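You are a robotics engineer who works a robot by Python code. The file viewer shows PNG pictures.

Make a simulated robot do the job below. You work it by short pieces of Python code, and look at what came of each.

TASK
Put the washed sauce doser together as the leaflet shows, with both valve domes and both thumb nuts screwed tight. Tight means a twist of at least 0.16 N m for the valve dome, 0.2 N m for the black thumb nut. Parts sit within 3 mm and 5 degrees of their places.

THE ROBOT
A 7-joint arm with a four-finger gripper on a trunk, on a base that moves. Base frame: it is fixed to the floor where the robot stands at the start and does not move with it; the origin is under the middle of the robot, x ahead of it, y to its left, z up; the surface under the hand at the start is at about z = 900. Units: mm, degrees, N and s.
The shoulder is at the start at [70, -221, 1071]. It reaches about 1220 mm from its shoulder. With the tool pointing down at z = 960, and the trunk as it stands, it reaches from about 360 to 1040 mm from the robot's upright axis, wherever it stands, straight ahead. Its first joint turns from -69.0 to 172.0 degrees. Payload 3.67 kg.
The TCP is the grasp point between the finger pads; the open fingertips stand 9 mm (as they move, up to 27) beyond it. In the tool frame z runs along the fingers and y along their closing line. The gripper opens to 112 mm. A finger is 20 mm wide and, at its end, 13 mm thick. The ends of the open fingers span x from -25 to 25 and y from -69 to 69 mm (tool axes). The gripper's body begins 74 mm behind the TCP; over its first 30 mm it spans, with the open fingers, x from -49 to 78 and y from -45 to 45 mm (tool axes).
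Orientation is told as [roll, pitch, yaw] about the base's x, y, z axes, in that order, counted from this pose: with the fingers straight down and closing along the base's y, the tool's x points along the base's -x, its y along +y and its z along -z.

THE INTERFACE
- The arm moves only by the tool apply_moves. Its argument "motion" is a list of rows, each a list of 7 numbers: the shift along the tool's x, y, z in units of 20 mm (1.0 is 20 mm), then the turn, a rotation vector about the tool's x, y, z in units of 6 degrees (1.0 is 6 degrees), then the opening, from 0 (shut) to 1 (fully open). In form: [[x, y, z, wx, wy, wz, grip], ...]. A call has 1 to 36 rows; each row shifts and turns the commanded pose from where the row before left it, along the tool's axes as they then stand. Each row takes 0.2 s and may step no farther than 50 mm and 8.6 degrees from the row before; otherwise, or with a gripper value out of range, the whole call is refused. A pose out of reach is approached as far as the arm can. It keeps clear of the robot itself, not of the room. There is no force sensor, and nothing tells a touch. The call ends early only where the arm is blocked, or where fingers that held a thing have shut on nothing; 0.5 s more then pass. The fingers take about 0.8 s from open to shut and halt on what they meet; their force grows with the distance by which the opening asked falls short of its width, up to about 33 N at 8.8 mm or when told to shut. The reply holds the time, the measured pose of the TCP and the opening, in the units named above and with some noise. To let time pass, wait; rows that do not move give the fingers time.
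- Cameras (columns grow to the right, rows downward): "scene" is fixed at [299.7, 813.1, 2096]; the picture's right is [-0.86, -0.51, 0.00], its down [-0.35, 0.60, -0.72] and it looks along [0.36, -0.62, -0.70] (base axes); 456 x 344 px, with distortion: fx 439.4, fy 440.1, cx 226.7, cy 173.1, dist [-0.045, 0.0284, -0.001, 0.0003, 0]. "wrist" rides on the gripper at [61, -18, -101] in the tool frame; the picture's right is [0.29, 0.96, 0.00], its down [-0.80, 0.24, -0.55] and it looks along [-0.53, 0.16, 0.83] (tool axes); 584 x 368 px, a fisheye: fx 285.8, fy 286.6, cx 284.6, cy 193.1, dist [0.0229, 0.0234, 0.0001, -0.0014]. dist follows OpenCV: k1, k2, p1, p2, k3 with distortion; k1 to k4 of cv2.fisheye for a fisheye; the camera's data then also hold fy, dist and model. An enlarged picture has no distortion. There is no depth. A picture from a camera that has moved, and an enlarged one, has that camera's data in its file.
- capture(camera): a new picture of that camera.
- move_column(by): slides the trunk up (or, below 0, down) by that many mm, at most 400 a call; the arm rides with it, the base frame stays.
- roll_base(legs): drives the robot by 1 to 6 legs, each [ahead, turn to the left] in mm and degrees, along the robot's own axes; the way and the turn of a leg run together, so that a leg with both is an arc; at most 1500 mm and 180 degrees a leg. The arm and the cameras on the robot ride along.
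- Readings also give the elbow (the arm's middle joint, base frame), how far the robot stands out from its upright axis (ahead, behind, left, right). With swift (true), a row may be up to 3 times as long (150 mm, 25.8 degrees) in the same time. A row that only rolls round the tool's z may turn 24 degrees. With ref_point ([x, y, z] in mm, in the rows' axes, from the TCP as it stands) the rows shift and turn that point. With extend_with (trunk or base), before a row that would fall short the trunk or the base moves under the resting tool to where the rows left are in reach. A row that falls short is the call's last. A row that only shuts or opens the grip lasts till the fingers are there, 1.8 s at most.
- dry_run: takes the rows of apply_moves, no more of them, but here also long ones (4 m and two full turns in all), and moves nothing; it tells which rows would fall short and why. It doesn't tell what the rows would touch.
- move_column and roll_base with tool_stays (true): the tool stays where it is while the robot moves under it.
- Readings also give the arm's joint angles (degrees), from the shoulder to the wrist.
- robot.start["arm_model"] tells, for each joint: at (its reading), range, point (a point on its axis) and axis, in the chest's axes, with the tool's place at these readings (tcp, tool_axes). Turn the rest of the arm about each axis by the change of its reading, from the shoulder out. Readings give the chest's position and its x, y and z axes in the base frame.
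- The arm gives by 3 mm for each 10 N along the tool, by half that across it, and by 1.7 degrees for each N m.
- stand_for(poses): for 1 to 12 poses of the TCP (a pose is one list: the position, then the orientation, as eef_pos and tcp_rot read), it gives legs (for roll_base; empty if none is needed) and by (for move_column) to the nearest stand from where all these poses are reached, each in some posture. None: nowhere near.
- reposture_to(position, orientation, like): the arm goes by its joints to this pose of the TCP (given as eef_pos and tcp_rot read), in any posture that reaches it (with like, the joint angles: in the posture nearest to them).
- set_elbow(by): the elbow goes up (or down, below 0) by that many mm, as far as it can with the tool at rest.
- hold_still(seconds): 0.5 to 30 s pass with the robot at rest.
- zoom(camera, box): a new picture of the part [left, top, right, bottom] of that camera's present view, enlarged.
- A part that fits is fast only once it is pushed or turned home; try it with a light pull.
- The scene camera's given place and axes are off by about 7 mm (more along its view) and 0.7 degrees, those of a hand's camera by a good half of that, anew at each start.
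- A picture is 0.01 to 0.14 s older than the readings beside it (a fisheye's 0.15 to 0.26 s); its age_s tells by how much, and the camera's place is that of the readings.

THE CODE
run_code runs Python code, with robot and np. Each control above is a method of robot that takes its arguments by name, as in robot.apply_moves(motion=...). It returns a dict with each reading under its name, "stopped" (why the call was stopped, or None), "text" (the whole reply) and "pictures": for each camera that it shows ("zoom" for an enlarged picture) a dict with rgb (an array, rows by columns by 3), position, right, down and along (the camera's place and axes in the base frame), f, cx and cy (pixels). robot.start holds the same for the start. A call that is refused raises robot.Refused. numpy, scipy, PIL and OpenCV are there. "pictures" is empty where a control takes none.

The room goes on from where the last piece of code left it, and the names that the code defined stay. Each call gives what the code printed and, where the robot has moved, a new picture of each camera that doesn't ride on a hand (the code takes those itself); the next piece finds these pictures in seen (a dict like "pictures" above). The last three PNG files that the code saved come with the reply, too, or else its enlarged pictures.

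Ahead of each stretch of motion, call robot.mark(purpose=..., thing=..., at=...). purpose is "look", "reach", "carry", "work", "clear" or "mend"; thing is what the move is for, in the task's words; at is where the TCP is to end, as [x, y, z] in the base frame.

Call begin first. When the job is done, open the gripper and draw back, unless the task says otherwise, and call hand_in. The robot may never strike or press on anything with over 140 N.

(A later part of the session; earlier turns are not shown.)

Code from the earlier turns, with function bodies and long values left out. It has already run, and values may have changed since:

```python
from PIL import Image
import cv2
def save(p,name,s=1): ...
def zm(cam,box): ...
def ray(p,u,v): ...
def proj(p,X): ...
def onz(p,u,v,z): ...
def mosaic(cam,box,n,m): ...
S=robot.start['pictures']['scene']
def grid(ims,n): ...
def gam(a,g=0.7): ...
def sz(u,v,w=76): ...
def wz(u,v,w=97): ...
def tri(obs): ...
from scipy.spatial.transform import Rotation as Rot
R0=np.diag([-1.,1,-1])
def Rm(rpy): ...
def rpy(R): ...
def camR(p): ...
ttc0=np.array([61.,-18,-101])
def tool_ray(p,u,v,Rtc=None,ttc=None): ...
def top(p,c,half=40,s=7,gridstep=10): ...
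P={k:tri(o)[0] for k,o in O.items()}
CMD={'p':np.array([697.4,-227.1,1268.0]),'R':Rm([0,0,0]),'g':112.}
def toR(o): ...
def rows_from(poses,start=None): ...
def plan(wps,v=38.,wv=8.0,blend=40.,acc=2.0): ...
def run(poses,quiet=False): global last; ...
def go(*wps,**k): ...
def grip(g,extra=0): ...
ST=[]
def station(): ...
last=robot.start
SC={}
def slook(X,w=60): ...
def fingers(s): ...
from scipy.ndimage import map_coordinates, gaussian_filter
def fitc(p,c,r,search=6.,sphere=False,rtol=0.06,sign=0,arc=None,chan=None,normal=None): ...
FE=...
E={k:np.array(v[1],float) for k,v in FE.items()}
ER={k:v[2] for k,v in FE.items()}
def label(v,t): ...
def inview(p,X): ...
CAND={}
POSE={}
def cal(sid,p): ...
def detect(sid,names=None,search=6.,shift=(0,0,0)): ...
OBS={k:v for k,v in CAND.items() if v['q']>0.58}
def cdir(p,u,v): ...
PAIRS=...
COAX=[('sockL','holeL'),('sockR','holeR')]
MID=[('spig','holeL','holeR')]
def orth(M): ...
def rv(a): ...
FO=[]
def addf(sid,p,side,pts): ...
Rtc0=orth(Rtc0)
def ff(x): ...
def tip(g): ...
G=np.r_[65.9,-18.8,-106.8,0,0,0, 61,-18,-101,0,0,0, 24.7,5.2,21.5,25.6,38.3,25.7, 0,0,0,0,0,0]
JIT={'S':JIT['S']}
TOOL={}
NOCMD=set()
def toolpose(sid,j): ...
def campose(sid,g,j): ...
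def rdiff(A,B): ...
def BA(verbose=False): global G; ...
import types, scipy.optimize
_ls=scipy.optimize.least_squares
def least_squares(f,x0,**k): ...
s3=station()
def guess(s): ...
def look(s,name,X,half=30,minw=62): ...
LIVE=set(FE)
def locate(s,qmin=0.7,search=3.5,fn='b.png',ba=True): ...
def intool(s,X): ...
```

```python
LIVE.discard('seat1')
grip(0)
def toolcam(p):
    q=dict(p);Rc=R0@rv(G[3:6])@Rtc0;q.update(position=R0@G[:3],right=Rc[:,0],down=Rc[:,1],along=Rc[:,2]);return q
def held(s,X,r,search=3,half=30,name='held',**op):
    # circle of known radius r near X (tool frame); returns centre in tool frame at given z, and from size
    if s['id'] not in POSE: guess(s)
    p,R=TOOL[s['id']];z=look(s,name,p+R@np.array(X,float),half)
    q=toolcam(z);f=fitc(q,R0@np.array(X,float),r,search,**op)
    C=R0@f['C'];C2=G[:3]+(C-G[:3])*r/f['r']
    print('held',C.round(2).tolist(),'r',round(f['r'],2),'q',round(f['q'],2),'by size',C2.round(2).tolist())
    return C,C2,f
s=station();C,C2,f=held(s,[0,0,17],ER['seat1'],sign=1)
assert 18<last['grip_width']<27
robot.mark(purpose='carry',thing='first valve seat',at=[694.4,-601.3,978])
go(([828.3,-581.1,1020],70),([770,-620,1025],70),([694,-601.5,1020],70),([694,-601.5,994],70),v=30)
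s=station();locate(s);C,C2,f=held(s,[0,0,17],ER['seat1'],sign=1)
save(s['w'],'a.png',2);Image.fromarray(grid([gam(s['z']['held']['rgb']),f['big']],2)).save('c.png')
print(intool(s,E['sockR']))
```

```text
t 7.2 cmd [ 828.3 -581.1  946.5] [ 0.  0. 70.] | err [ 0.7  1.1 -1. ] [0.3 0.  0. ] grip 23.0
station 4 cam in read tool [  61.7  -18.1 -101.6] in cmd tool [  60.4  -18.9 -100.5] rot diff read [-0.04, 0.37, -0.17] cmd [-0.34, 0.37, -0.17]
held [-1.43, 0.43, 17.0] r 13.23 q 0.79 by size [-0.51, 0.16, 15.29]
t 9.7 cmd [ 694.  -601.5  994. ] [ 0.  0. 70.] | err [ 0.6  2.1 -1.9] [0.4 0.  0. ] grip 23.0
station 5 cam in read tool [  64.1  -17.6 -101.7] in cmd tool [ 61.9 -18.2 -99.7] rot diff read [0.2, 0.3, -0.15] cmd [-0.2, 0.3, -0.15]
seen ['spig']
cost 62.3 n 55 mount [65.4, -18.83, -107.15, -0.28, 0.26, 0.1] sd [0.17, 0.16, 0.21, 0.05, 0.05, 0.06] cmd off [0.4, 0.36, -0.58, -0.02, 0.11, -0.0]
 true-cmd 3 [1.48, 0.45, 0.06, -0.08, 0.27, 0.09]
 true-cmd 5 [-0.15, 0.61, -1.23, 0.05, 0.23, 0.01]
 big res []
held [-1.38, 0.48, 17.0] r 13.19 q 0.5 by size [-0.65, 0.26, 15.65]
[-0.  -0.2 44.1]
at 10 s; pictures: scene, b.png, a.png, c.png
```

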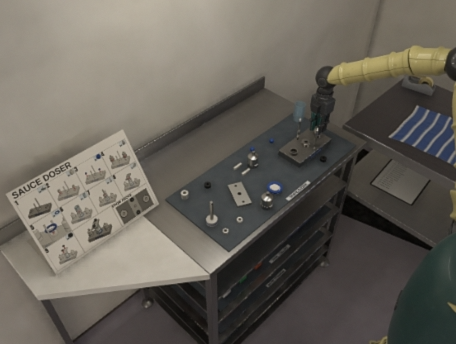

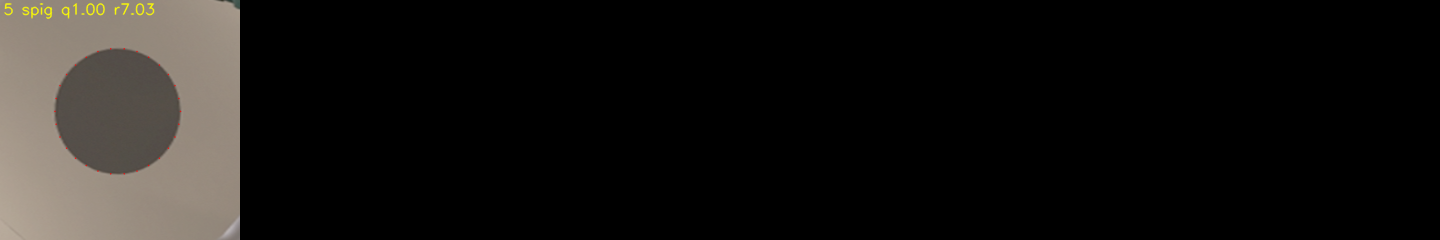

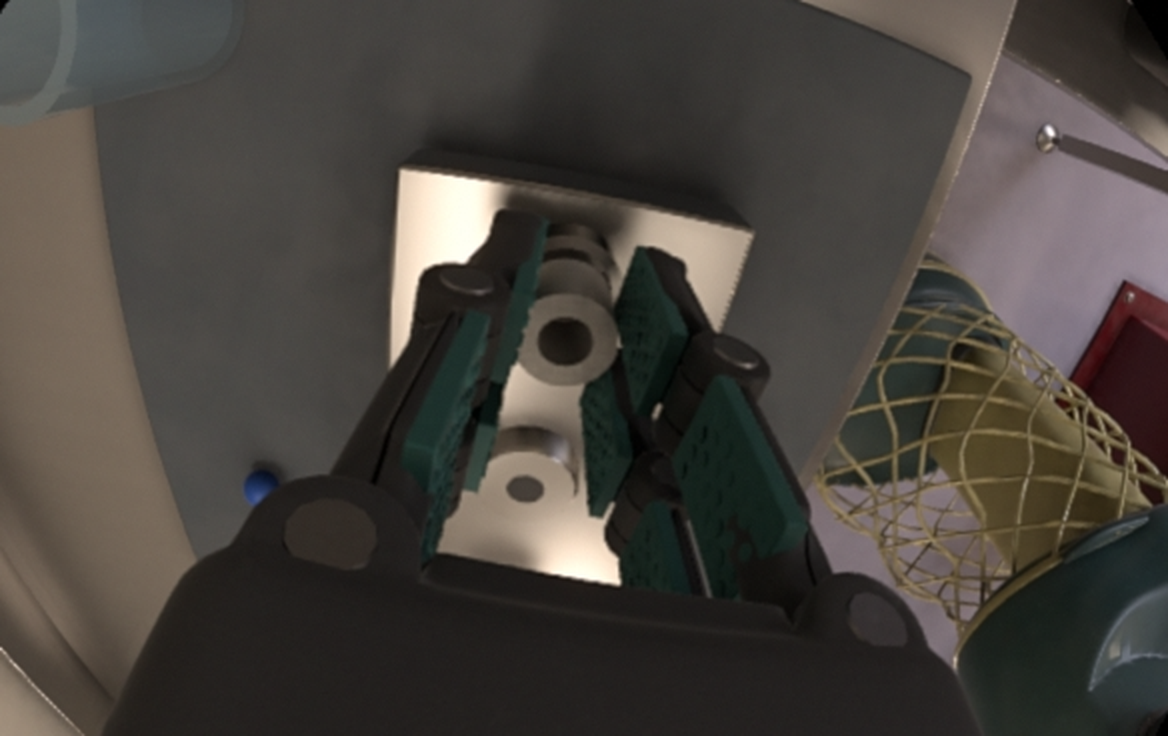

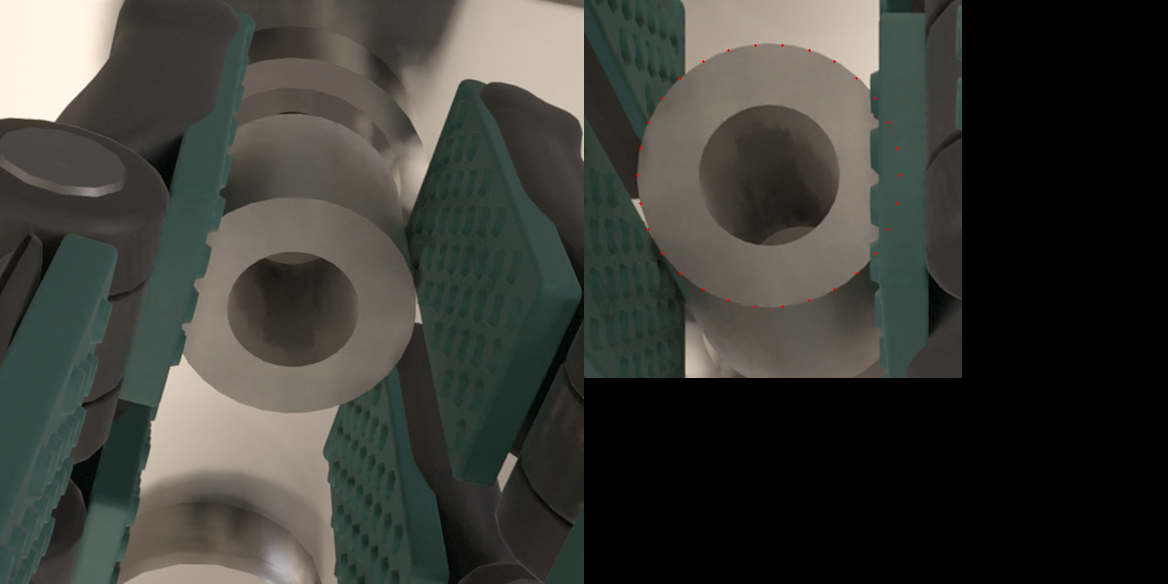

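```python
import inspect
def fitarc(p,c,r,arc,search=2.5,sign=0,chan=None,s=12.):
    c=np.array(c,float);half=r+search+4;n=int(2*half*s)//2*2
    e1,e2=np.array([0,-1.,0]),np.array([-1.,0,0])
    i=(np.arange(n)-n/2)/s;A,B=np.meshgrid(i,i)
    uv=proj(p,c+A.reshape(-1,1)*e1+B.reshape(-1,1)*e2).astype(np.float32)
    im=cv2.remap(p['rgb'],uv[:,0].reshape(n,n),uv[:,1].reshape(n,n),cv2.INTER_CUBIC,borderMode=cv2.BORDER_REPLICATE)
    f=im.astype(float);g=f.mean(2) if chan is None else (f[...,2]-f[...,0])
    gx=gaussian_filter(g,1.5,order=(0,1));gy=gaussian_filter(g,1.5,order=(1,0))
    arcs=[arc] if np.isscalar(arc[0]) else arc
    th=np.radians(np.concatenate([np.linspace(a[0],a[1],60) for a in arcs]));cs,sn=np.cos(th),np.sin(th)
    def rad(x,y):
        co=[y*s+n/2,x*s+n/2];a=map_coordinates(gx,co,order=1);b=map_coordinates(gy,co,order=1)
        d=a*cs+b*sn;t=np.abs(-a*sn+b*cs)
        return (np.abs(d) if sign==0 else np.maximum(0,-sign*d)),t
    o=np.arange(-search,search+.01,0.1);X,Y=np.meshgrid(o,o)
    d,t=rad(X.reshape(-1,1)+r*cs,Y.reshape(-1,1)+r*sn);k=np.sqrt(np.maximum(0,d-1.5*t)).mean(1).argmax();q=np.array([X.ravel()[k],Y.ravel()[k]])
    for it in range(2):
        dr=np.arange(-0.5,0.51,0.02)[:,None]
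        d,t=rad(q[0]+(r+dr)*cs,q[1]+(r+dr)*sn);k=d.argmax(0);m=d.max(0)
        ok=(k>0)&(k<len(dr)-1)&(m>0.25*np.median(m))&(t[k,np.arange(len(k))]<0.5*m)
        ex=q[0]+(r+dr[k,0])*cs;ey=q[1]+(r+dr[k,0])*sn
        if ok.sum()<6: break
        q=_ls(lambda q:np.hypot(ex[ok]-q[0],ey[ok]-q[1])-r,q,loss='cauchy',f_scale=0.08).x
    inl=ok&(np.abs(np.hypot(ex-q[0],ey-q[1])-r)<0.2);vis=gam(im).copy()
    for t in th[::5]: cv2.circle(vis,(int(round((q[0]+r*np.cos(t))*s+n/2)),int(round((q[1]+r*np.sin(t))*s+n/2))),1,(255,0,0),-1)
    return {'C':c+q[0]*e1+q[1]*e2,'q':inl.mean(),'big':vis}
def tarc(z,X,r,arc,**k):
    f=fitarc(toolcam(z),R0@np.array(X,float),r,arc,**k);f['T']=R0@f['C'];print('arc r',round(r,2),f['T'].round(2).tolist(),'q',round(f['q'],2));return f
z=s['z']['held']
fs=[tarc(z,[0,0,15.4],13.06,(40,320)),tarc(z,[0,0,39.4],13.06,(60,160)),tarc(z,[0,0,44.1],17.03,(65,160)),tarc(z,[0,0,44.1],13.41,(60,150)),tarc(z,[0,0,56.1],17.03,(65,120))]
held(s,[0,0,15.4],7.0,sign=-1)
Image.fromarray(grid([f['big'] for f in fs],3)).save('a.png')
def circ(c,r,n=40,R=np.eye(3)):
    t=np.linspace(0,2*np.pi,n,endpoint=False);return np.array(c)+(R@np.stack([r*np.cos(t),r*np.sin(t),0*t])).T
def over(p,sets,sc=2,g=0.7):
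    im=cv2.resize(gam(p['rgb'],g),None,fx=sc,fy=sc,interpolation=cv2.INTER_CUBIC)
    cols=[(255,0,0),(0,255,0),(255,255,0),(0,255,255),(255,0,255)]
    for i,X in enumerate(sets):
        for u,v in proj(p,X): cv2.circle(im,(int(round((u+.5)*sc-.5)),int(round((v+.5)*sc-.5))),1,cols[i%5],-1)
    return im
p,R=TOOL[s['id']]
Image.fromarray(over(cal('S',slook(E['sockR'],36)),[circ(E['sockR'],17.03,20),circ(p+R@[-0.5,0.2,39.4],13.06,20)])).save('b.png')
```

```text
arc r 13.06 [-0.55, 0.19, 15.4] q 0.95
arc r 13.06 [-0.99, 0.25, 39.4] q 0.85
arc r 17.03 [0.01, -0.15, 44.1] q 0.77
arc r 13.41 [0.02, -0.1, 44.1] q 0.75
arc r 17.03 [-0.01, -0.15, 56.1] q 0.83
held [-0.57, 0.17, 15.4] r 6.96 q 0.97 by size [-0.92, 0.27, 16.05]
at 10 s; pictures: a.png, b.png
```

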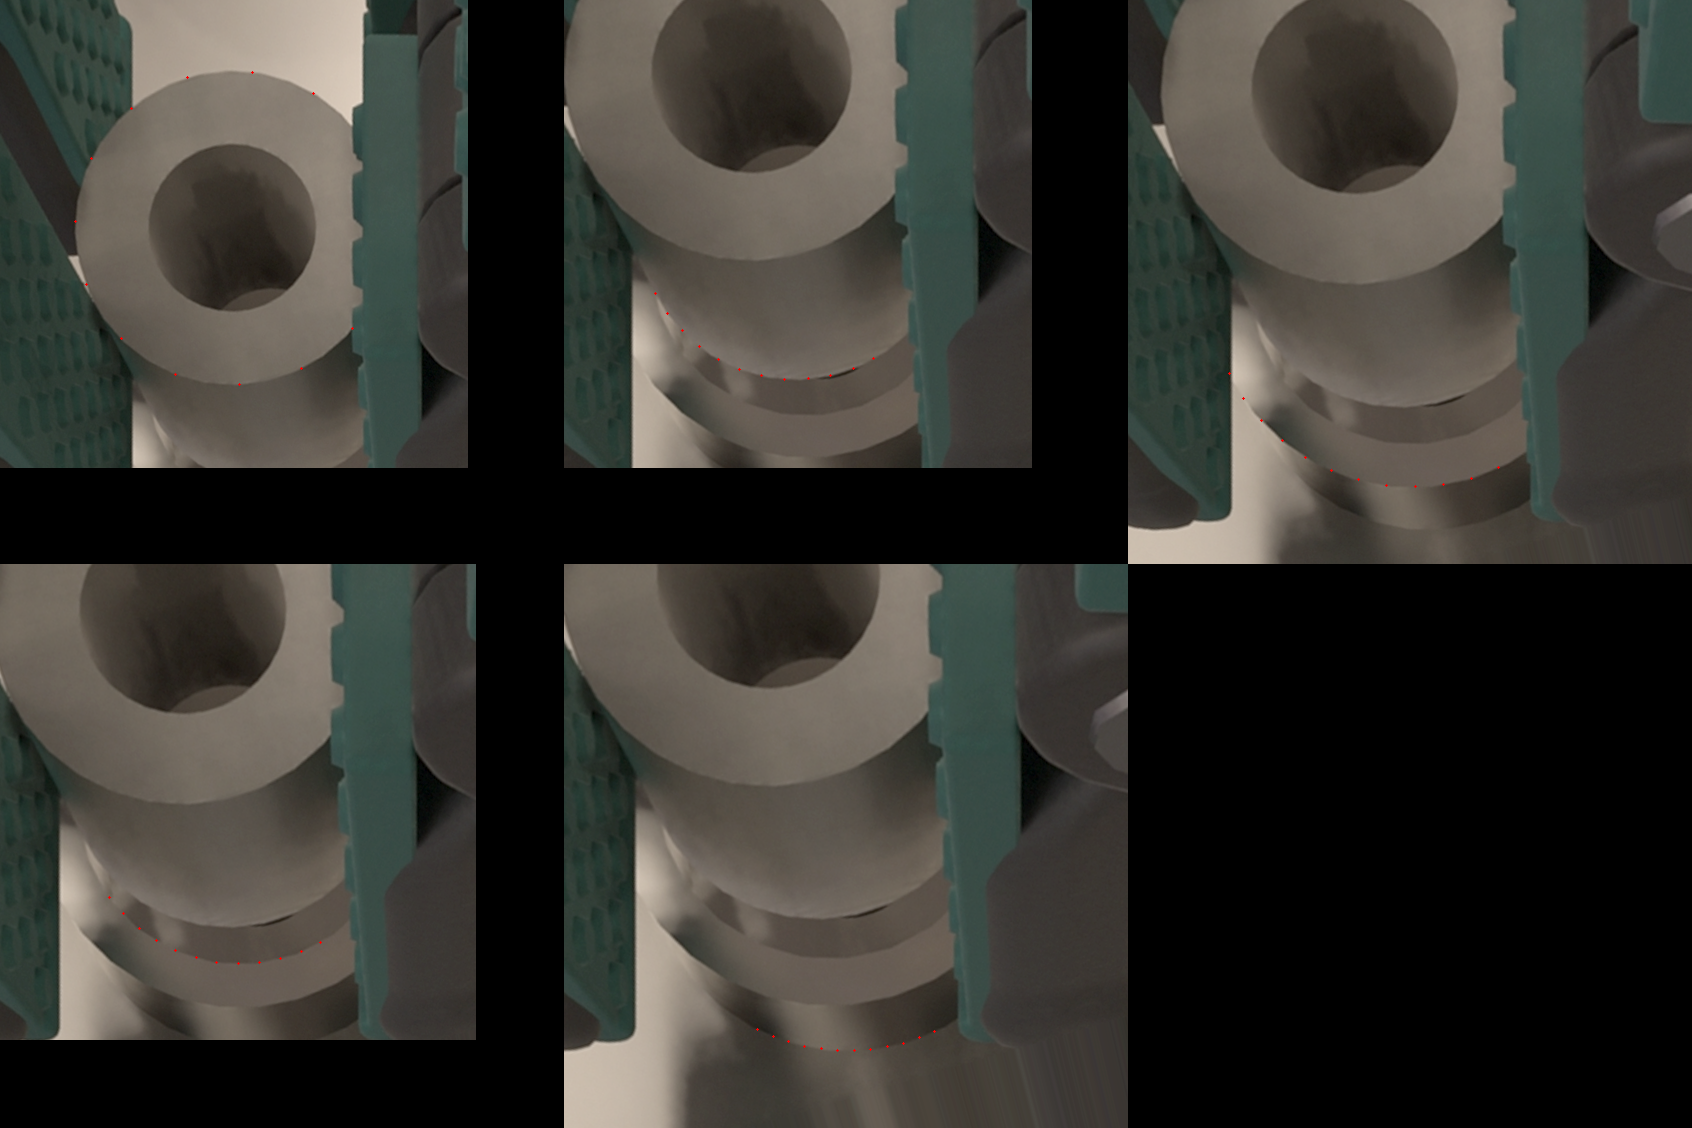

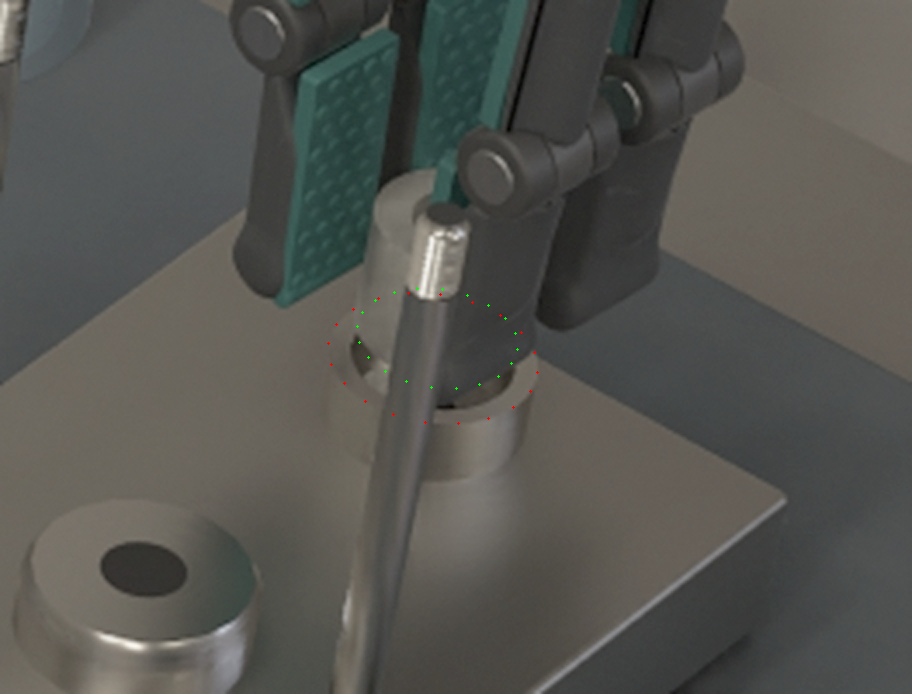

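```python
def tmove(d,g=None,**k): return go((CMD['p']+CMD['R']@np.array(d,float),CMD['R'],g),**k)
tmove([0.75,-0.35,3.2],v=4)
s=station();locate(s,fn=None);T=intool(s,E['sockR']);print(T)
C,C2,f=held(s,[0,0,15.4],7.0,sign=-1);z=s['z']['held']
fs=[tarc(z,[0,0,39.4],13.06,(60,160)),tarc(z,[0,0,T[2]],17.03,(65,160))]
save(z,'a.png',1.5)
```

```text
t 10.5 cmd [ 694.1 -602.3  990.8] [ 0.  0. 70.] | err [0.3 1.1 0.7] [0.3 0.  0. ] grip 23.0
station 6 cam in read tool [  62.6  -19.2 -102.5] in cmd tool [  61.5  -19.6 -103.1] rot diff read [-0.13, 0.26, -0.24] cmd [-0.43, 0.26, -0.24]
seen ['spig']
cost 71.2 n 56 mount [65.4, -18.83, -107.16, -0.29, 0.27, 0.11] sd [0.17, 0.16, 0.21, 0.05, 0.05, 0.06] cmd off [0.46, 0.39, -0.34, -0.01, 0.14, -0.0]
 true-cmd 5 [-0.19, 0.67, -1.18, 0.05, 0.23, 0.01]
 true-cmd 6 [0.75, 0.32, 0.74, 0.05, 0.28, 0.03]
 big res []
[-0.8  1.1 42.8]
held [-0.57, 0.17, 15.4] r 6.96 q 0.96 by size [-0.91, 0.27, 16.04]
arc r 13.06 [-0.98, 0.25, 39.4] q 0.9
arc r 17.03 [-0.48, 1.14, 42.79] q 0.7
at 11 s; pictures: scene, a.png
```

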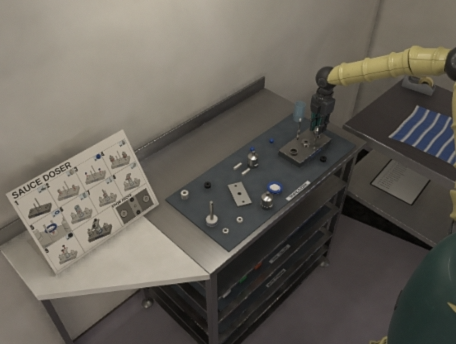

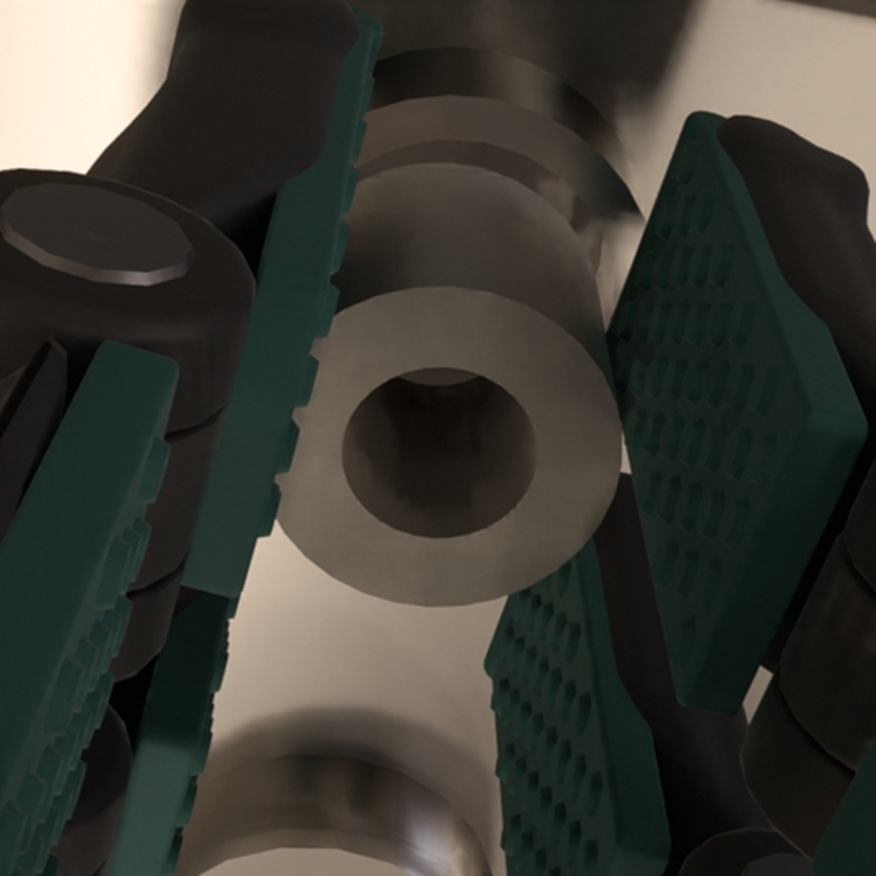

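```python
def tpath(ds,g=None):
    p0,R=CMD['p'].copy(),CMD['R']
    return run([(p0+R@np.array(d,float),R,CMD['g'] if g is None else g) for d in ds])
tpath([[0.1,0.8,1.5],[0.1,0.8,3.5],[0.1,0.8,5.5],[0.1,0.8,7.5]])
s=station();locate(s,fn=None);T=intool(s,E['sockR']);print(T)
C,C2,f=held(s,[0,0,15.4],7.0,sign=-1);z=s['z']['held']
fs=[tarc(z,[0,0,T[2]],17.03,(65,160))]
save(z,'a.png',1.5)
```

```text
t 11.5 cmd [ 693.3 -602.1  983.3] [ 0.  0. 70.] | err [-0.6  1.6  0.9] [0.2 0.  0.1] grip 23.0
station 7 cam in read tool [  62.5  -19.4 -101.4] in cmd tool [  61.1  -18.8 -102.2] rot diff read [-0.04, 0.2, -0.22] cmd [-0.24, 0.2, -0.32]
seen ['spig']
cost 75.7 n 57 mount [65.41, -18.82, -107.16, -0.28, 0.26, 0.11] sd [0.17, 0.16, 0.21, 0.05, 0.05, 0.06] cmd off [0.38, 0.5, -0.17, 0.0, 0.15, 0.01]
 true-cmd 6 [0.71, 0.35, 0.71, 0.05, 0.28, 0.03]
 true-cmd 7 [0.08, 0.88, 0.88, 0.06, 0.18, 0.1]
 big res []
[-0.6 -0.4 35.5]
held [-0.58, 0.2, 15.4] r 6.97 q 0.92 by size [-0.84, 0.28, 15.87]
arc r 17.03 [-0.69, -0.35, 35.46] q 0.73
at 12 s; pictures: scene, a.png
```

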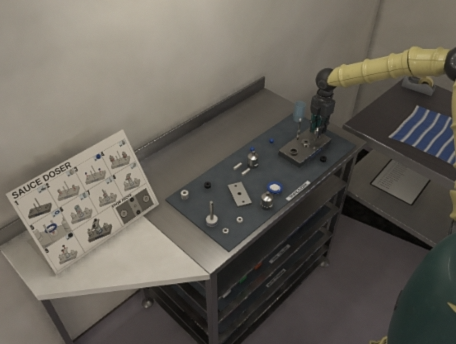

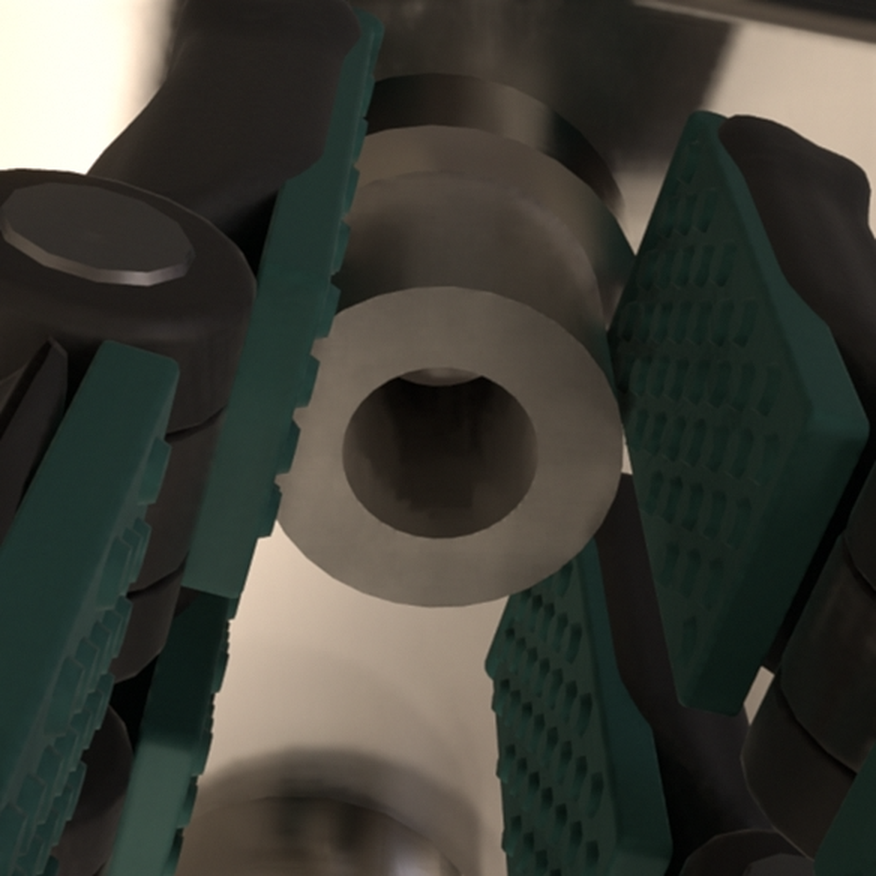

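```python
tpath([[0,-0.3,3],[0,-0.4,6],[0,-0.4,8.5],[0,-0.4,10]])
s=station();NOCMD.add(s['id']);locate(s,fn=None);T=intool(s,E['sockR']);print(T)
C,C2,f=held(s,[0,0,15.4],6.96,sign=-1);z=s['z']['held']
p,R=TOOL[s['id']];print('seat top',p+R@C2)
save(z,'a.png',1.5)
```

```text
t 12.6 cmd [ 693.7 -602.3  973.3] [ 0.  0. 70.] | err [0.7 1.1 5.1] [0.1 0.  0. ] grip 23.0
station 8 cam in read tool [  61.8  -17.1 -101.4] in cmd tool [  60.5  -17.6 -106.5] rot diff read [-0.07, 0.23, -0.21] cmd [-0.17, 0.23, -0.21]
seen []
[-0.9  0.5 24.4]
held [-0.59, 0.21, 15.4] r 6.97 q 0.93 by size [-0.48, 0.18, 15.2]
seat top [ 694.  -601.3  957.9]
at 13 s; pictures: scene, a.png
```

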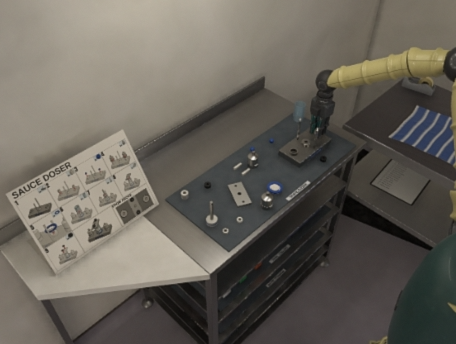

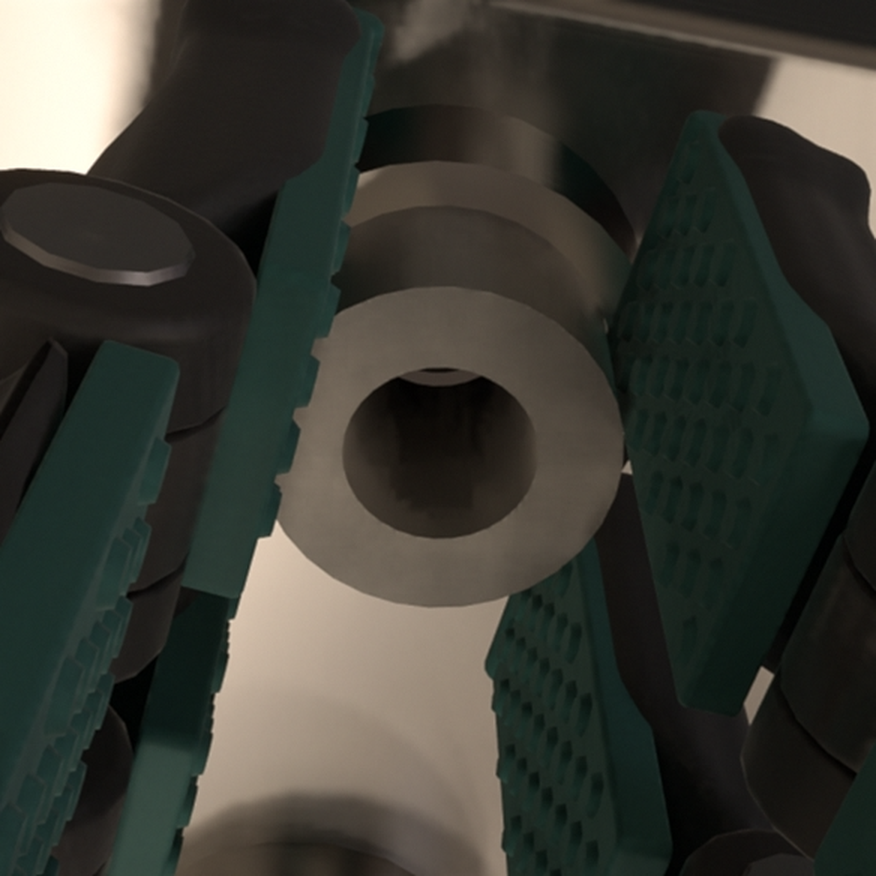

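```python
for zz in (27.5,28.5,29.5,30.5):
    print(zz);tarc(z,[0,0,zz],17.03,(65,150),search=1.8);tarc(z,[0,0,zz+12],17.03,(65,130),search=1.8)
v=detect(s['id'],['spig','ball1','ball2'],7);print({k[1]:(c['C'],c['r'],c['q']) for k,c in CAND.items() if k[0]==s['id'] and k[1] in('spig','ball1')})
Image.fromarray(over(cal('S',slook(E['sockR'],36)),[circ(E['sockR'],17.03,20),circ(E['sockR']+[0,0,12],13.06,30)])).save('b.png')
save(s['w'],'a.png',2)
```

```text
27.5
arc r 17.03 [-0.38, -0.13, 27.5] q 0.68
arc r 17.03 [-0.43, -0.13, 39.5] q 0.85
28.5
arc r 17.03 [-0.73, -0.0, 28.5] q 0.68
arc r 17.03 [-0.76, 0.01, 40.5] q 0.83
29.5
arc r 17.03 [-1.1, 0.17, 29.5] q 0.72
arc r 17.03 [-1.08, 0.16, 41.5] q 0.83
30.5
arc r 17.03 [-1.44, 0.31, 30.5] q 0.7
arc r 17.03 [-1.41, 0.31, 42.5] q 0.83
{'ball1': (array([ 849.4, -497.5,  912. ]), np.float64(9.383323582170318), np.float64(0.5111111111111111)), 'spig': (array([ 712.7, -530. ,  949.9]), np.float64(6.757497991902368), np.float64(1.0))}
at 13 s; pictures: b.png, a.png
```

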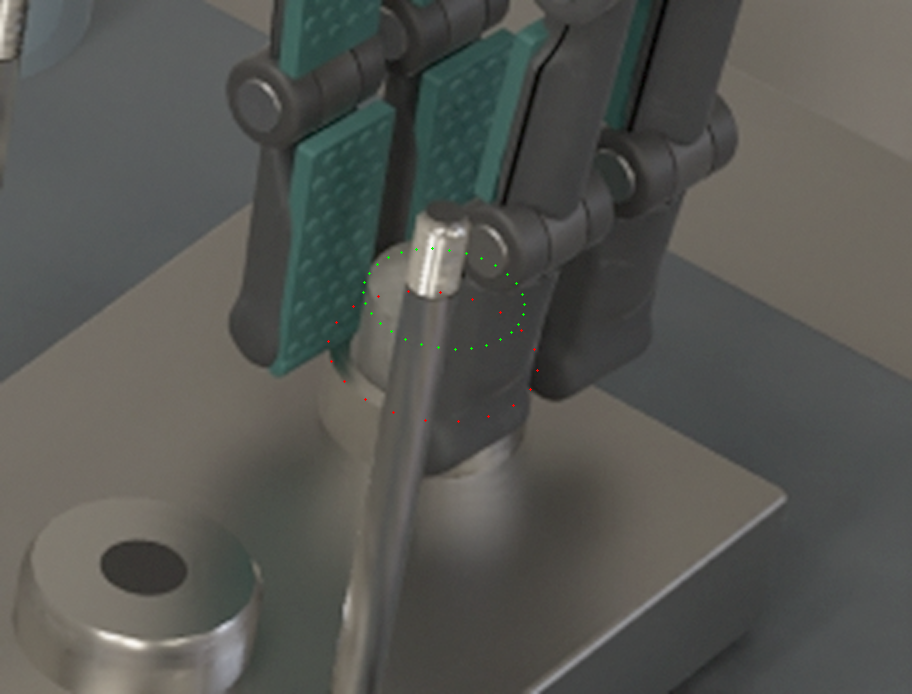

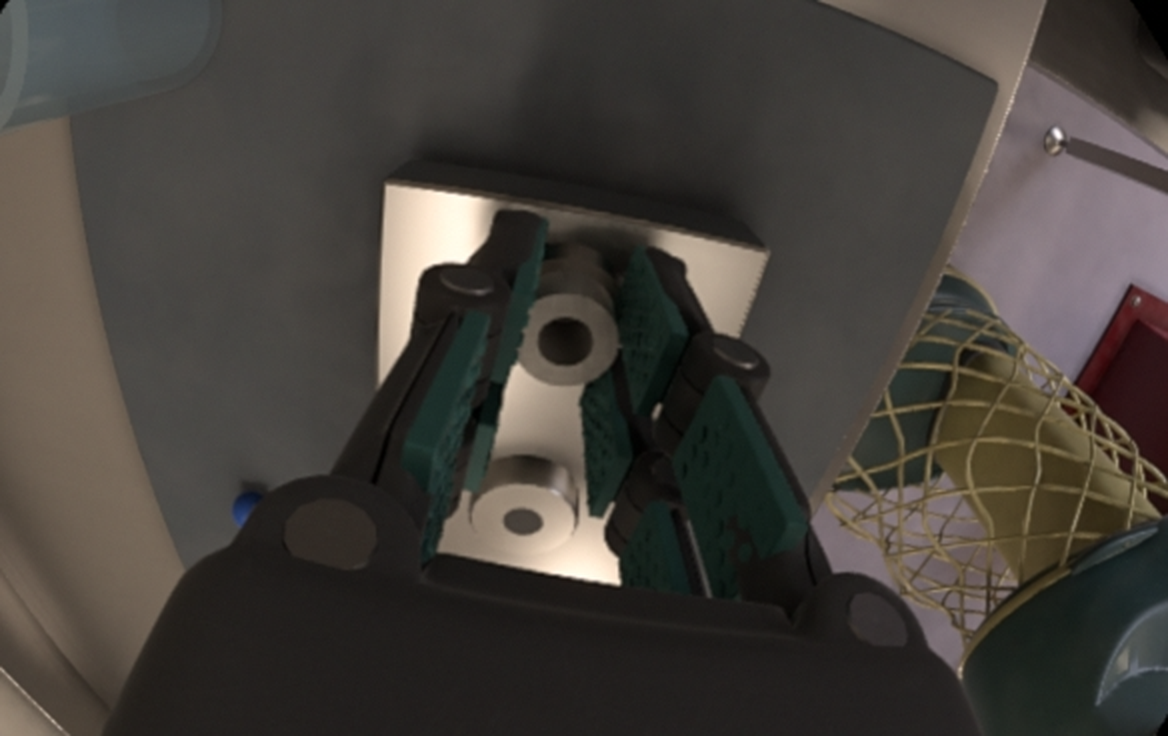

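```python
def zscan(p,c,r,zs,half=55,sign=0,far=False,chan=None):
    # edge strength of near-side arc of a coaxial circle for various z
    d=p['position'][:2]-np.array(c)[:2];a0=np.arctan2(d[1],d[0])+(np.pi if far else 0);t=a0+np.radians(np.linspace(-half,half,60))
    f=p['rgb'].astype(float);g=f.mean(2) if chan is None else f[...,2]-f[...,0];out=[]
    for zz in zs:
        uv=proj(p,np.stack([c[0]+r*np.cos(t),c[1]+r*np.sin(t),0*t+zz],1));out.append(map_coordinates(g,[uv[:,1],uv[:,0]],order=1))
    out=gaussian_filter(np.array(out),(2,0),order=(1,0));e=np.abs(out).mean(1)
    pk=[i for i in range(1,len(zs)-1) if e[i]>e[i-1] and e[i]>=e[i+1]];pk=sorted(pk,key=lambda i:-e[i])[:4]
    return [(round(float(zs[i]),1),round(float(e[i]),2)) for i in pk]
zs=np.arange(900,912,0.1)
for sid,k in ((0,'seat2'),(0,'seat1'),(1,'seat1'),(2,'seat1'),(3,'seat1')): print(sid,k,zscan(cal(sid,ST[sid]['z'][k]),E[k],13.0,zs))
for k in ('seat1','seat2'): print('S',k,zscan(cal('S',SC[k]),E[k],13.0,zs))
for sid in (1,2,3): print('inner',sid,zscan(cal(sid,ST[sid]['z']['seat1']),E['seat1'],6.97,zs,30,far=True))
print('sr',zscan(cal('S',SC['sr1']),E['sr1'],10.0,zs))
zs=np.arange(932,942,0.1)
for sid,k in ((0,'sockL'),(2,'sockR'),(3,'sockR')): print(sid,k,'floor',zscan(cal(sid,ST[sid]['z'][k]),E[k],13.41,zs,40,far=True),'outer',zscan(cal(sid,ST[sid]['z'][k]),E[k],17.03,zs))
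locate(s,search=7,fn=None);print(TOOL[s['id']][0])
```

```text
0 seat2 [(907.0, 2.13), (905.6, 1.29), (910.5, 0.18), (910.7, 0.18)]
0 seat1 [(906.9, 2.63), (905.7, 1.1), (908.6, 0.24), (910.6, 0.23)]
1 seat1 [(907.0, 1.9), (905.5, 0.39), (911.4, 0.15), (909.8, 0.15)]
2 seat1 [(907.1, 1.46), (910.0, 0.11), (911.5, 0.11), (910.7, 0.1)]
3 seat1 [(907.0, 3.51), (909.1, 0.15), (904.8, 0.13), (904.2, 0.13)]
S seat1 [(906.8, 1.11), (905.1, 0.58), (903.6, 0.33), (909.6, 0.31)]
S seat2 [(906.8, 1.64), (905.1, 0.47), (903.4, 0.36), (910.6, 0.28)]
inner 1 [(905.6, 0.25), (910.0, 0.11), (911.5, 0.11), (910.5, 0.11)]
inner 2 [(905.6, 0.84), (911.5, 0.12), (910.9, 0.12), (911.1, 0.12)]
inner 3 [(901.6, 5.14), (904.0, 1.76), (911.4, 0.26), (900.6, 0.22)]
sr [(905.8, 2.13), (902.4, 0.39), (903.8, 0.36), (909.2, 0.23)]
0 sockL floor [(936.7, 1.3), (934.6, 0.29), (933.9, 0.28), (937.9, 0.2)] outer [(936.8, 1.28), (932.8, 0.44), (933.6, 0.43), (938.0, 0.25)]
2 sockR floor [(936.7, 1.12), (932.3, 0.33), (936.0, 0.22), (938.3, 0.13)] outer [(936.7, 1.21), (932.3, 0.27), (933.2, 0.24), (933.7, 0.21)]
3 sockR floor [(936.7, 0.93), (941.6, 0.53), (939.6, 0.25), (939.1, 0.23)] outer [(936.7, 1.63), (934.7, 0.21), (934.2, 0.2), (933.5, 0.17)]
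seen []
[ 694.  -601.8  973.1]
at 13 s; pictures: 234_zoom.png, 235_zoom.png, 236_zoom.png
```

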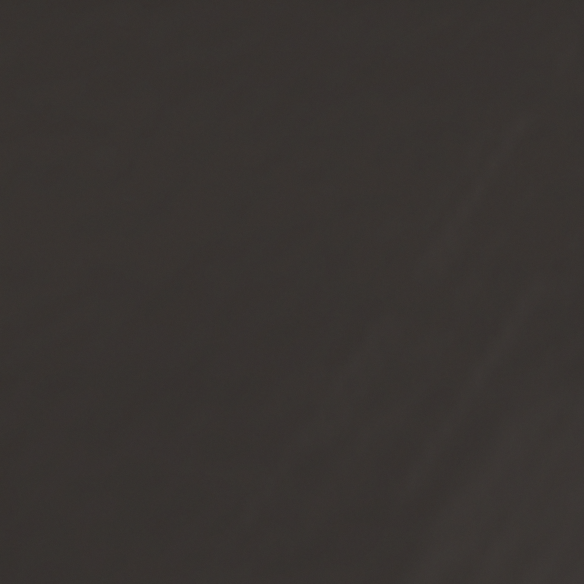

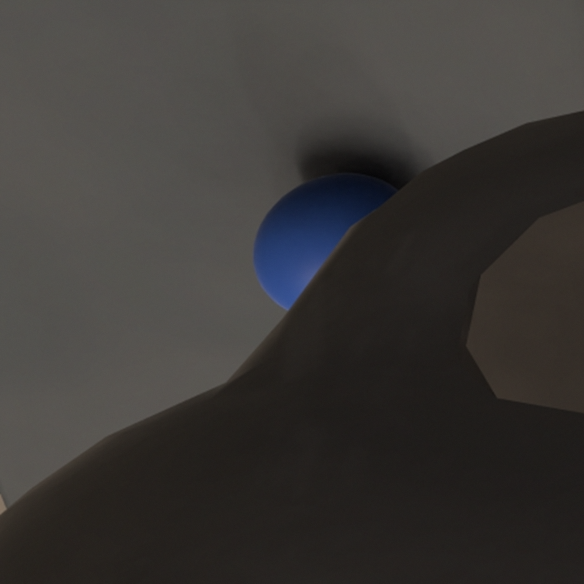

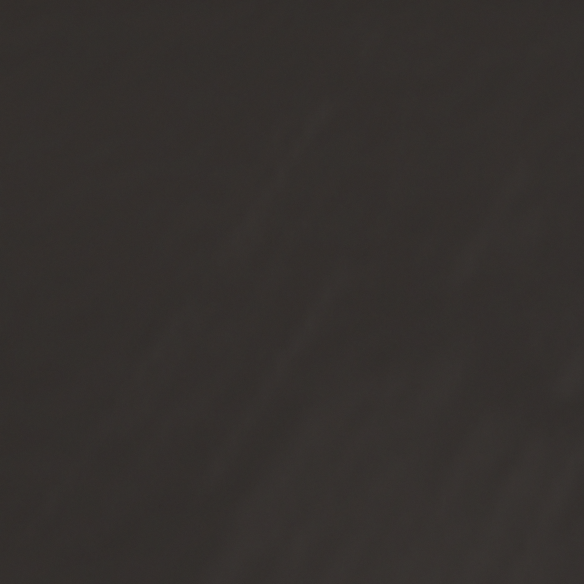

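```python
def guess(s):
    c=s['cmd'];w=s['w'];Rw=orth(camR(w))@(rv(G[9:12])@Rtc0).T
    dp=(s['p']+w['position']-c['R']@G[6:9])/2-c['p'];dr=(rdiff(s['R'],c['R'])+rdiff(Rw,c['R']))/2
    j=np.r_[dp,dr]
    if s['id'] not in JIT: JIT[s['id']]=j
    POSE[s['id']]=campose(s['id'],G,JIT[s['id']]);TOOL[s['id']]=toolpose(s['id'],JIT[s['id']])
robot.mark(purpose='clear',thing='first valve seat',at=[694,-602,979])
run([(CMD['p']+[0,0,3],CMD['R'],0),(CMD['p']+[0,0,4.5],CMD['R'],42),(CMD['p']+[0,0,4.5],CMD['R'],42)])
s=station();locate(s,fn=None)
p,R=TOOL[s['id']];T=intool(s,E['sockR']+[0,0,12]);print(T)
C,C2,f=held(s,T,13.06);print('seat top',p+R@C,p+R@C2)
Image.fromarray(over(cal('S',slook(E['sockR'],36)),[circ(E['sockR'],17.03,20),circ(E['sockR']+[0,0,12],13.06,30)])).save('b.png')
save(s['z']['held'],'a.png')
```

```text
t 13.5 cmd [ 693.7 -602.3  977.8] [ 0.  0. 70.] | err [-0.2  0.2  0. ] [0.1 0.  0. ] grip 41.9
station 9 cam in read tool [  61.1  -18.8 -101.6] in cmd tool [  61.   -18.7 -101.6] rot diff read [-0.05, 0.13, -0.16] cmd [-0.15, 0.12, -0.16]
seen ['spig']
cost 83.5 n 58 mount [65.39, -18.82, -107.15, -0.29, 0.27, 0.11] sd [0.17, 0.16, 0.21, 0.04, 0.05, 0.06] cmd off [0.33, 0.52, -0.17, 0.0, 0.14, 0.01]
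 true-cmd 7 [0.11, 1.08, 1.08, 0.07, 0.18, 0.09]
 true-cmd 9 [0.0, -0.24, -0.86, -0.02, 0.13, 0.01]
 big res []
[-1.9  0.5 15.9]
held [-1.5, 0.67, 15.94] r 13.01 q 0.9 by size [-1.74, 0.74, 16.38]
seat top [ 693.5 -600.9  961. ] [ 693.5 -600.6  960.6]
at 14 s; pictures: scene, b.png, a.png
```

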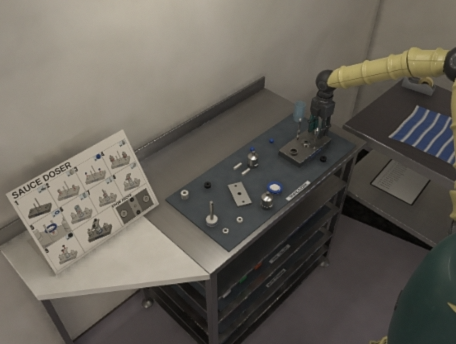

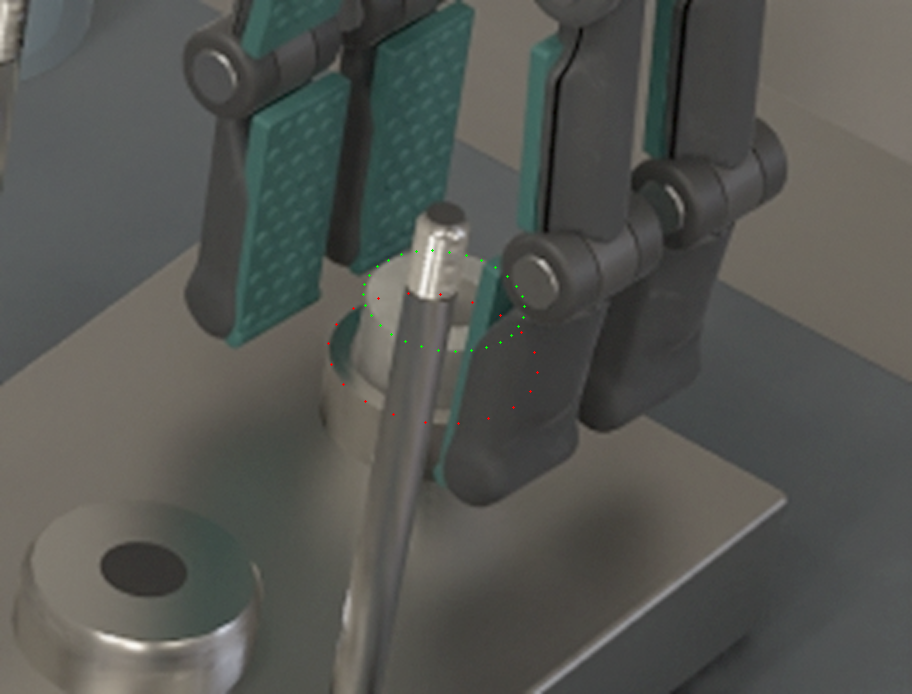

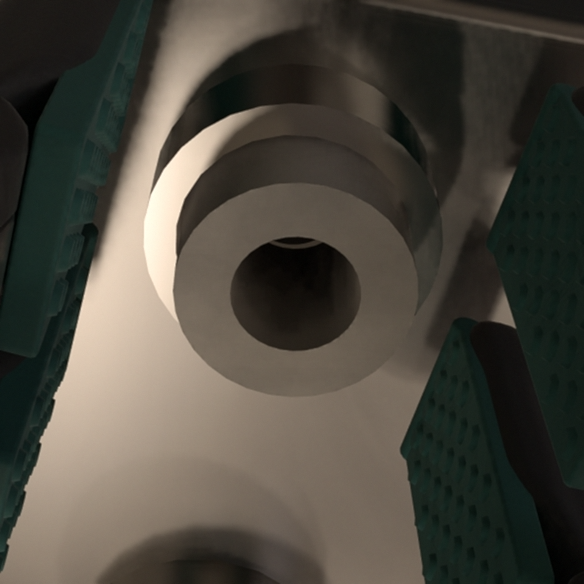

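```python
print('leaflet corners',onz(cal('S',S),158,204,903),onz(cal('S',S),55,275,903),onz(cal('S',S),122,130,1100))
def addfeat(k,X,r,op,zk=None):
    FE[k]=(zk or k,X,r,op);E[k]=np.array(X,float);ER[k]=r;LIVE.add(k)
    if zk is None: P[k]=np.array(X,float)
addfeat('seatR',E['sockR']+[0,0,12],13.06,{},'sockR')
LIVE.discard('holeR')
ps=plan([([694,-602,1100],70,42),([850,-330,1110],40,42),([986,-56.3,1050],20,42),([986,-56.3,946.8],20,42)],v=45,blend=50)
print(len(ps));print(np.array([p[0] for p in ps]))
```

```text
leaflet corners [1052.5   19.9  903. ] [1151.9  428.5  903. ] [1256.1  -69.7 1100. ]
21
[[ 693.7 -602.3  988.6]
 [ 693.8 -602.2 1020.8]
 [ 694.5 -601.1 1063.8]
 [ 706.7 -579.8 1096.7]
 [ 727.8 -543.1 1102.2]
 [ 749.2 -505.8 1103.5]
 [ 770.6 -468.5 1104.9]
 [ 792.  -431.2 1106.3]
 [ 813.3 -393.9 1107.7]
 [ 834.6 -356.6 1108.6]
 [ 855.1 -318.8 1106. ]
 [ 874.3 -281.  1099.3]
 [ 893.1 -243.2 1091. ]
 [ 911.9 -205.4 1082.7]
 [ 930.7 -167.6 1074.4]
 [ 949.5 -129.8 1066.1]
 [ 968.2  -92.1 1057.3]
 [ 982.9  -62.5 1031.7]
 [ 986.   -56.3  989.8]
 [ 986.   -56.3  957.6]
 [ 986.   -56.3  946.8]]
at 14 s; pictures: none, as the robot has not moved
```

```python
robot.mark(purpose='reach',thing='second valve seat',at=[986.5,-55.8,948])
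go(([694,-602,1100],70,42),([850,-330,1110],40,42),([986,-56.0,1050],20,42),([986,-56.0,948],20,42),v=45,blend=50)
s=station();locate(s);print(intool(s,E['seat2']))
save(s['w'],'a.png',2)
```

```text
t 18.3 cmd [986. -56. 948.] [ 0.  0. 20.] | err [1.1 1.1 0.4] [ 0.   0.3 -0.1] grip 41.9
station 10 cam in read tool [  63.   -18.4 -101.7] in cmd tool [  61.1  -17.7 -102.4] rot diff read [-0.11, 0.2, -0.26] cmd [-0.11, 0.5, -0.16]
seen ['nut2', 'seat2']
cost 92.0 n 60 mount [65.46, -18.7, -107.1, -0.27, 0.24, 0.18] sd [0.16, 0.14, 0.21, 0.04, 0.05, 0.04] cmd off [0.33, 0.63, -0.07, 0.0, 0.16, -0.01]
 true-cmd 9 [0.0, -0.08, -0.72, -0.02, 0.14, 0.0]
 true-cmd 10 [0.1, 1.32, 0.18, -0.01, 0.26, -0.07]
 big res []
[ 0.2 -2.2 17.9]
at 18 s; pictures: scene, b.png, a.png
```

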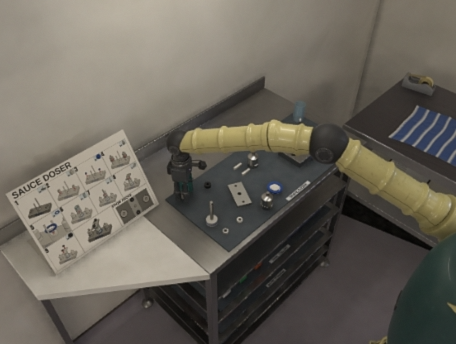

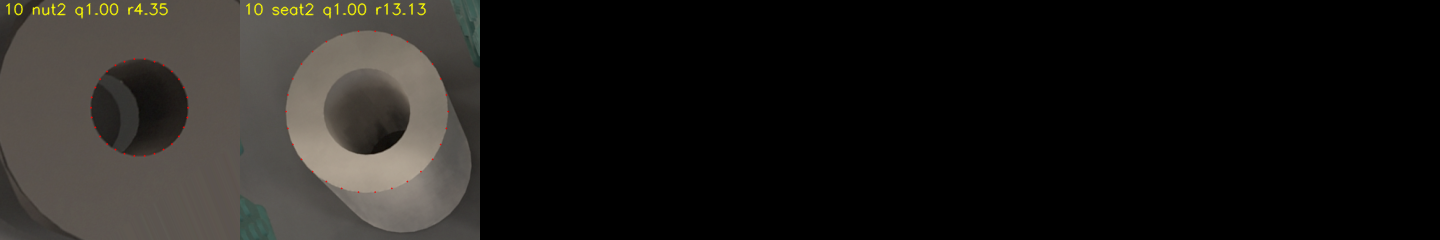

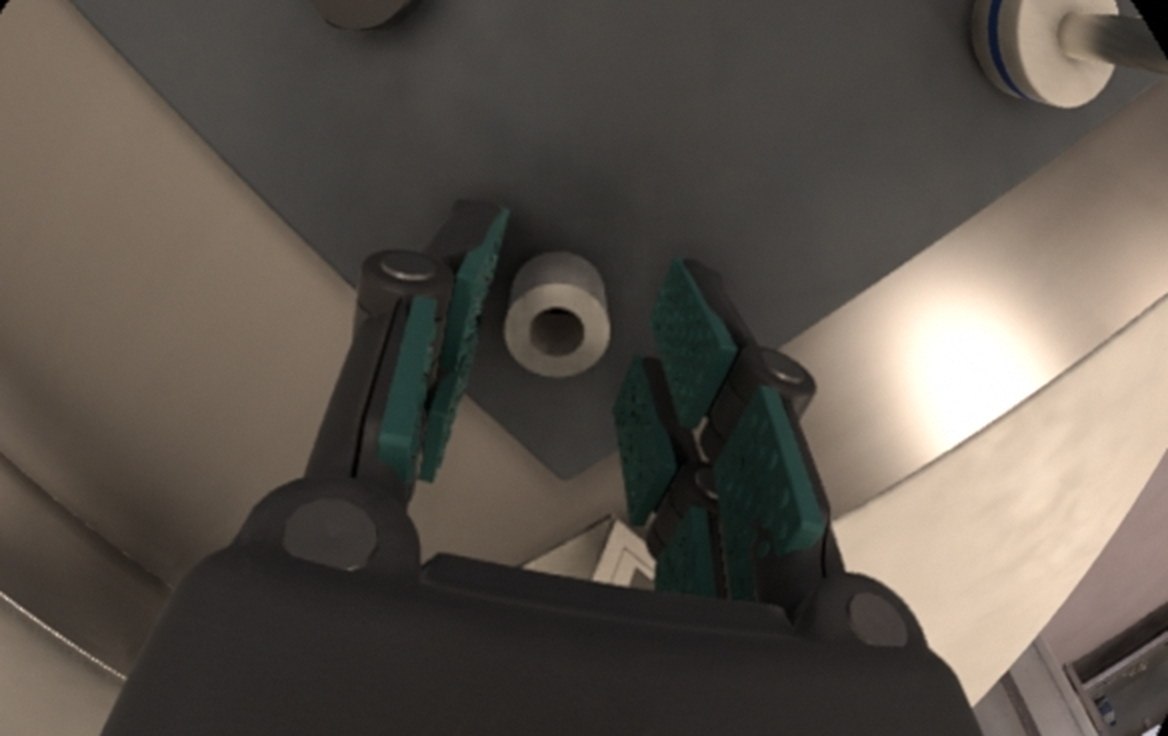

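```python
look(s,'pisthead',[836,-4,925],40);s10=s
LIVE.discard('seat2')
tpath([[0.3,-1.6,-0.4]],32);grip(0)
assert 18<last['grip_width']<27
robot.mark(purpose='carry',thing='second valve seat',at=[732.8,-449.7,978])
L=E['sockL'];tg=L[:2]-[0.4,0.5]+(Rm([0,0,20])@[0.55,-0.2,0])[:2]
go(([986,-57.5,1060],20),([*tg,1060],20),([*tg,993.5],20),v=42,blend=50)
s=station();locate(s);C,C2,f=held(s,[0,0,17],6.96,sign=-1);z=s['z']['held']
T=intool(s,E['sockL']);print(T)
tarc(z,[0,0,T[2]],17.03,(65,160));tarc(z,[0,0,T[2]+12.2],17.03,(65,130));tarc(z,[0,0,C2[2]+22.8],13.06,(60,160))
save(s['w'],'a.png',2);save(z,'c.png')
```

```text
t 19.2 cmd [986.3 -57.6 948.4] [ 0.  0. 20.] | err [-0.7  1.3  1. ] [ 0.1 -0.1 -0.1] grip 31.6
t 19.7 cmd [986.3 -57.6 948.4] [ 0.  0. 20.] | err [-0.4  1.2  0.7] [ 0.1 -0.1 -0.1] grip 23.5
t 23.6 cmd [ 731.6 -450.2  993.5] [ 0.  0. 20.] | err [-0.4  1.2 -1.3] [ 0.1 -0.1 -0.1] grip 23.5
station 11 cam in read tool [  60.4  -19.5 -101. ] in cmd tool [ 60.6 -18.2 -99.6] rot diff read [-0.13, 0.24, -0.16] cmd [-0.23, 0.14, -0.07]
seen ['ball1', 'dome2', 'ring', 'spig', 'sr1', 'sr2']
cost 103.4 n 66 mount [65.47, -18.71, -107.16, -0.27, 0.25, 0.18] sd [0.16, 0.13, 0.21, 0.04, 0.04, 0.04] cmd off [0.28, 0.62, -0.22, 0.01, 0.14, -0.02]
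 true-cmd 10 [0.07, 1.27, 0.12, -0.02, 0.25, -0.06]
 true-cmd 11 [-0.19, 0.97, -1.02, 0.11, 0.03, -0.09]
 big res []
held [0.22, -0.11, 17.0] r 6.88 q 0.99 by size [-0.57, 0.12, 18.52]
[-0.9 -0.6 43.1]
arc r 17.03 [-0.98, -0.62, 43.13] q 0.75
arc r 17.03 [-1.02, -0.61, 55.33] q 0.73
arc r 13.06 [-0.6, 0.16, 41.32] q 0.97
at 24 s; pictures: scene, b.png, a.png, c.png
```

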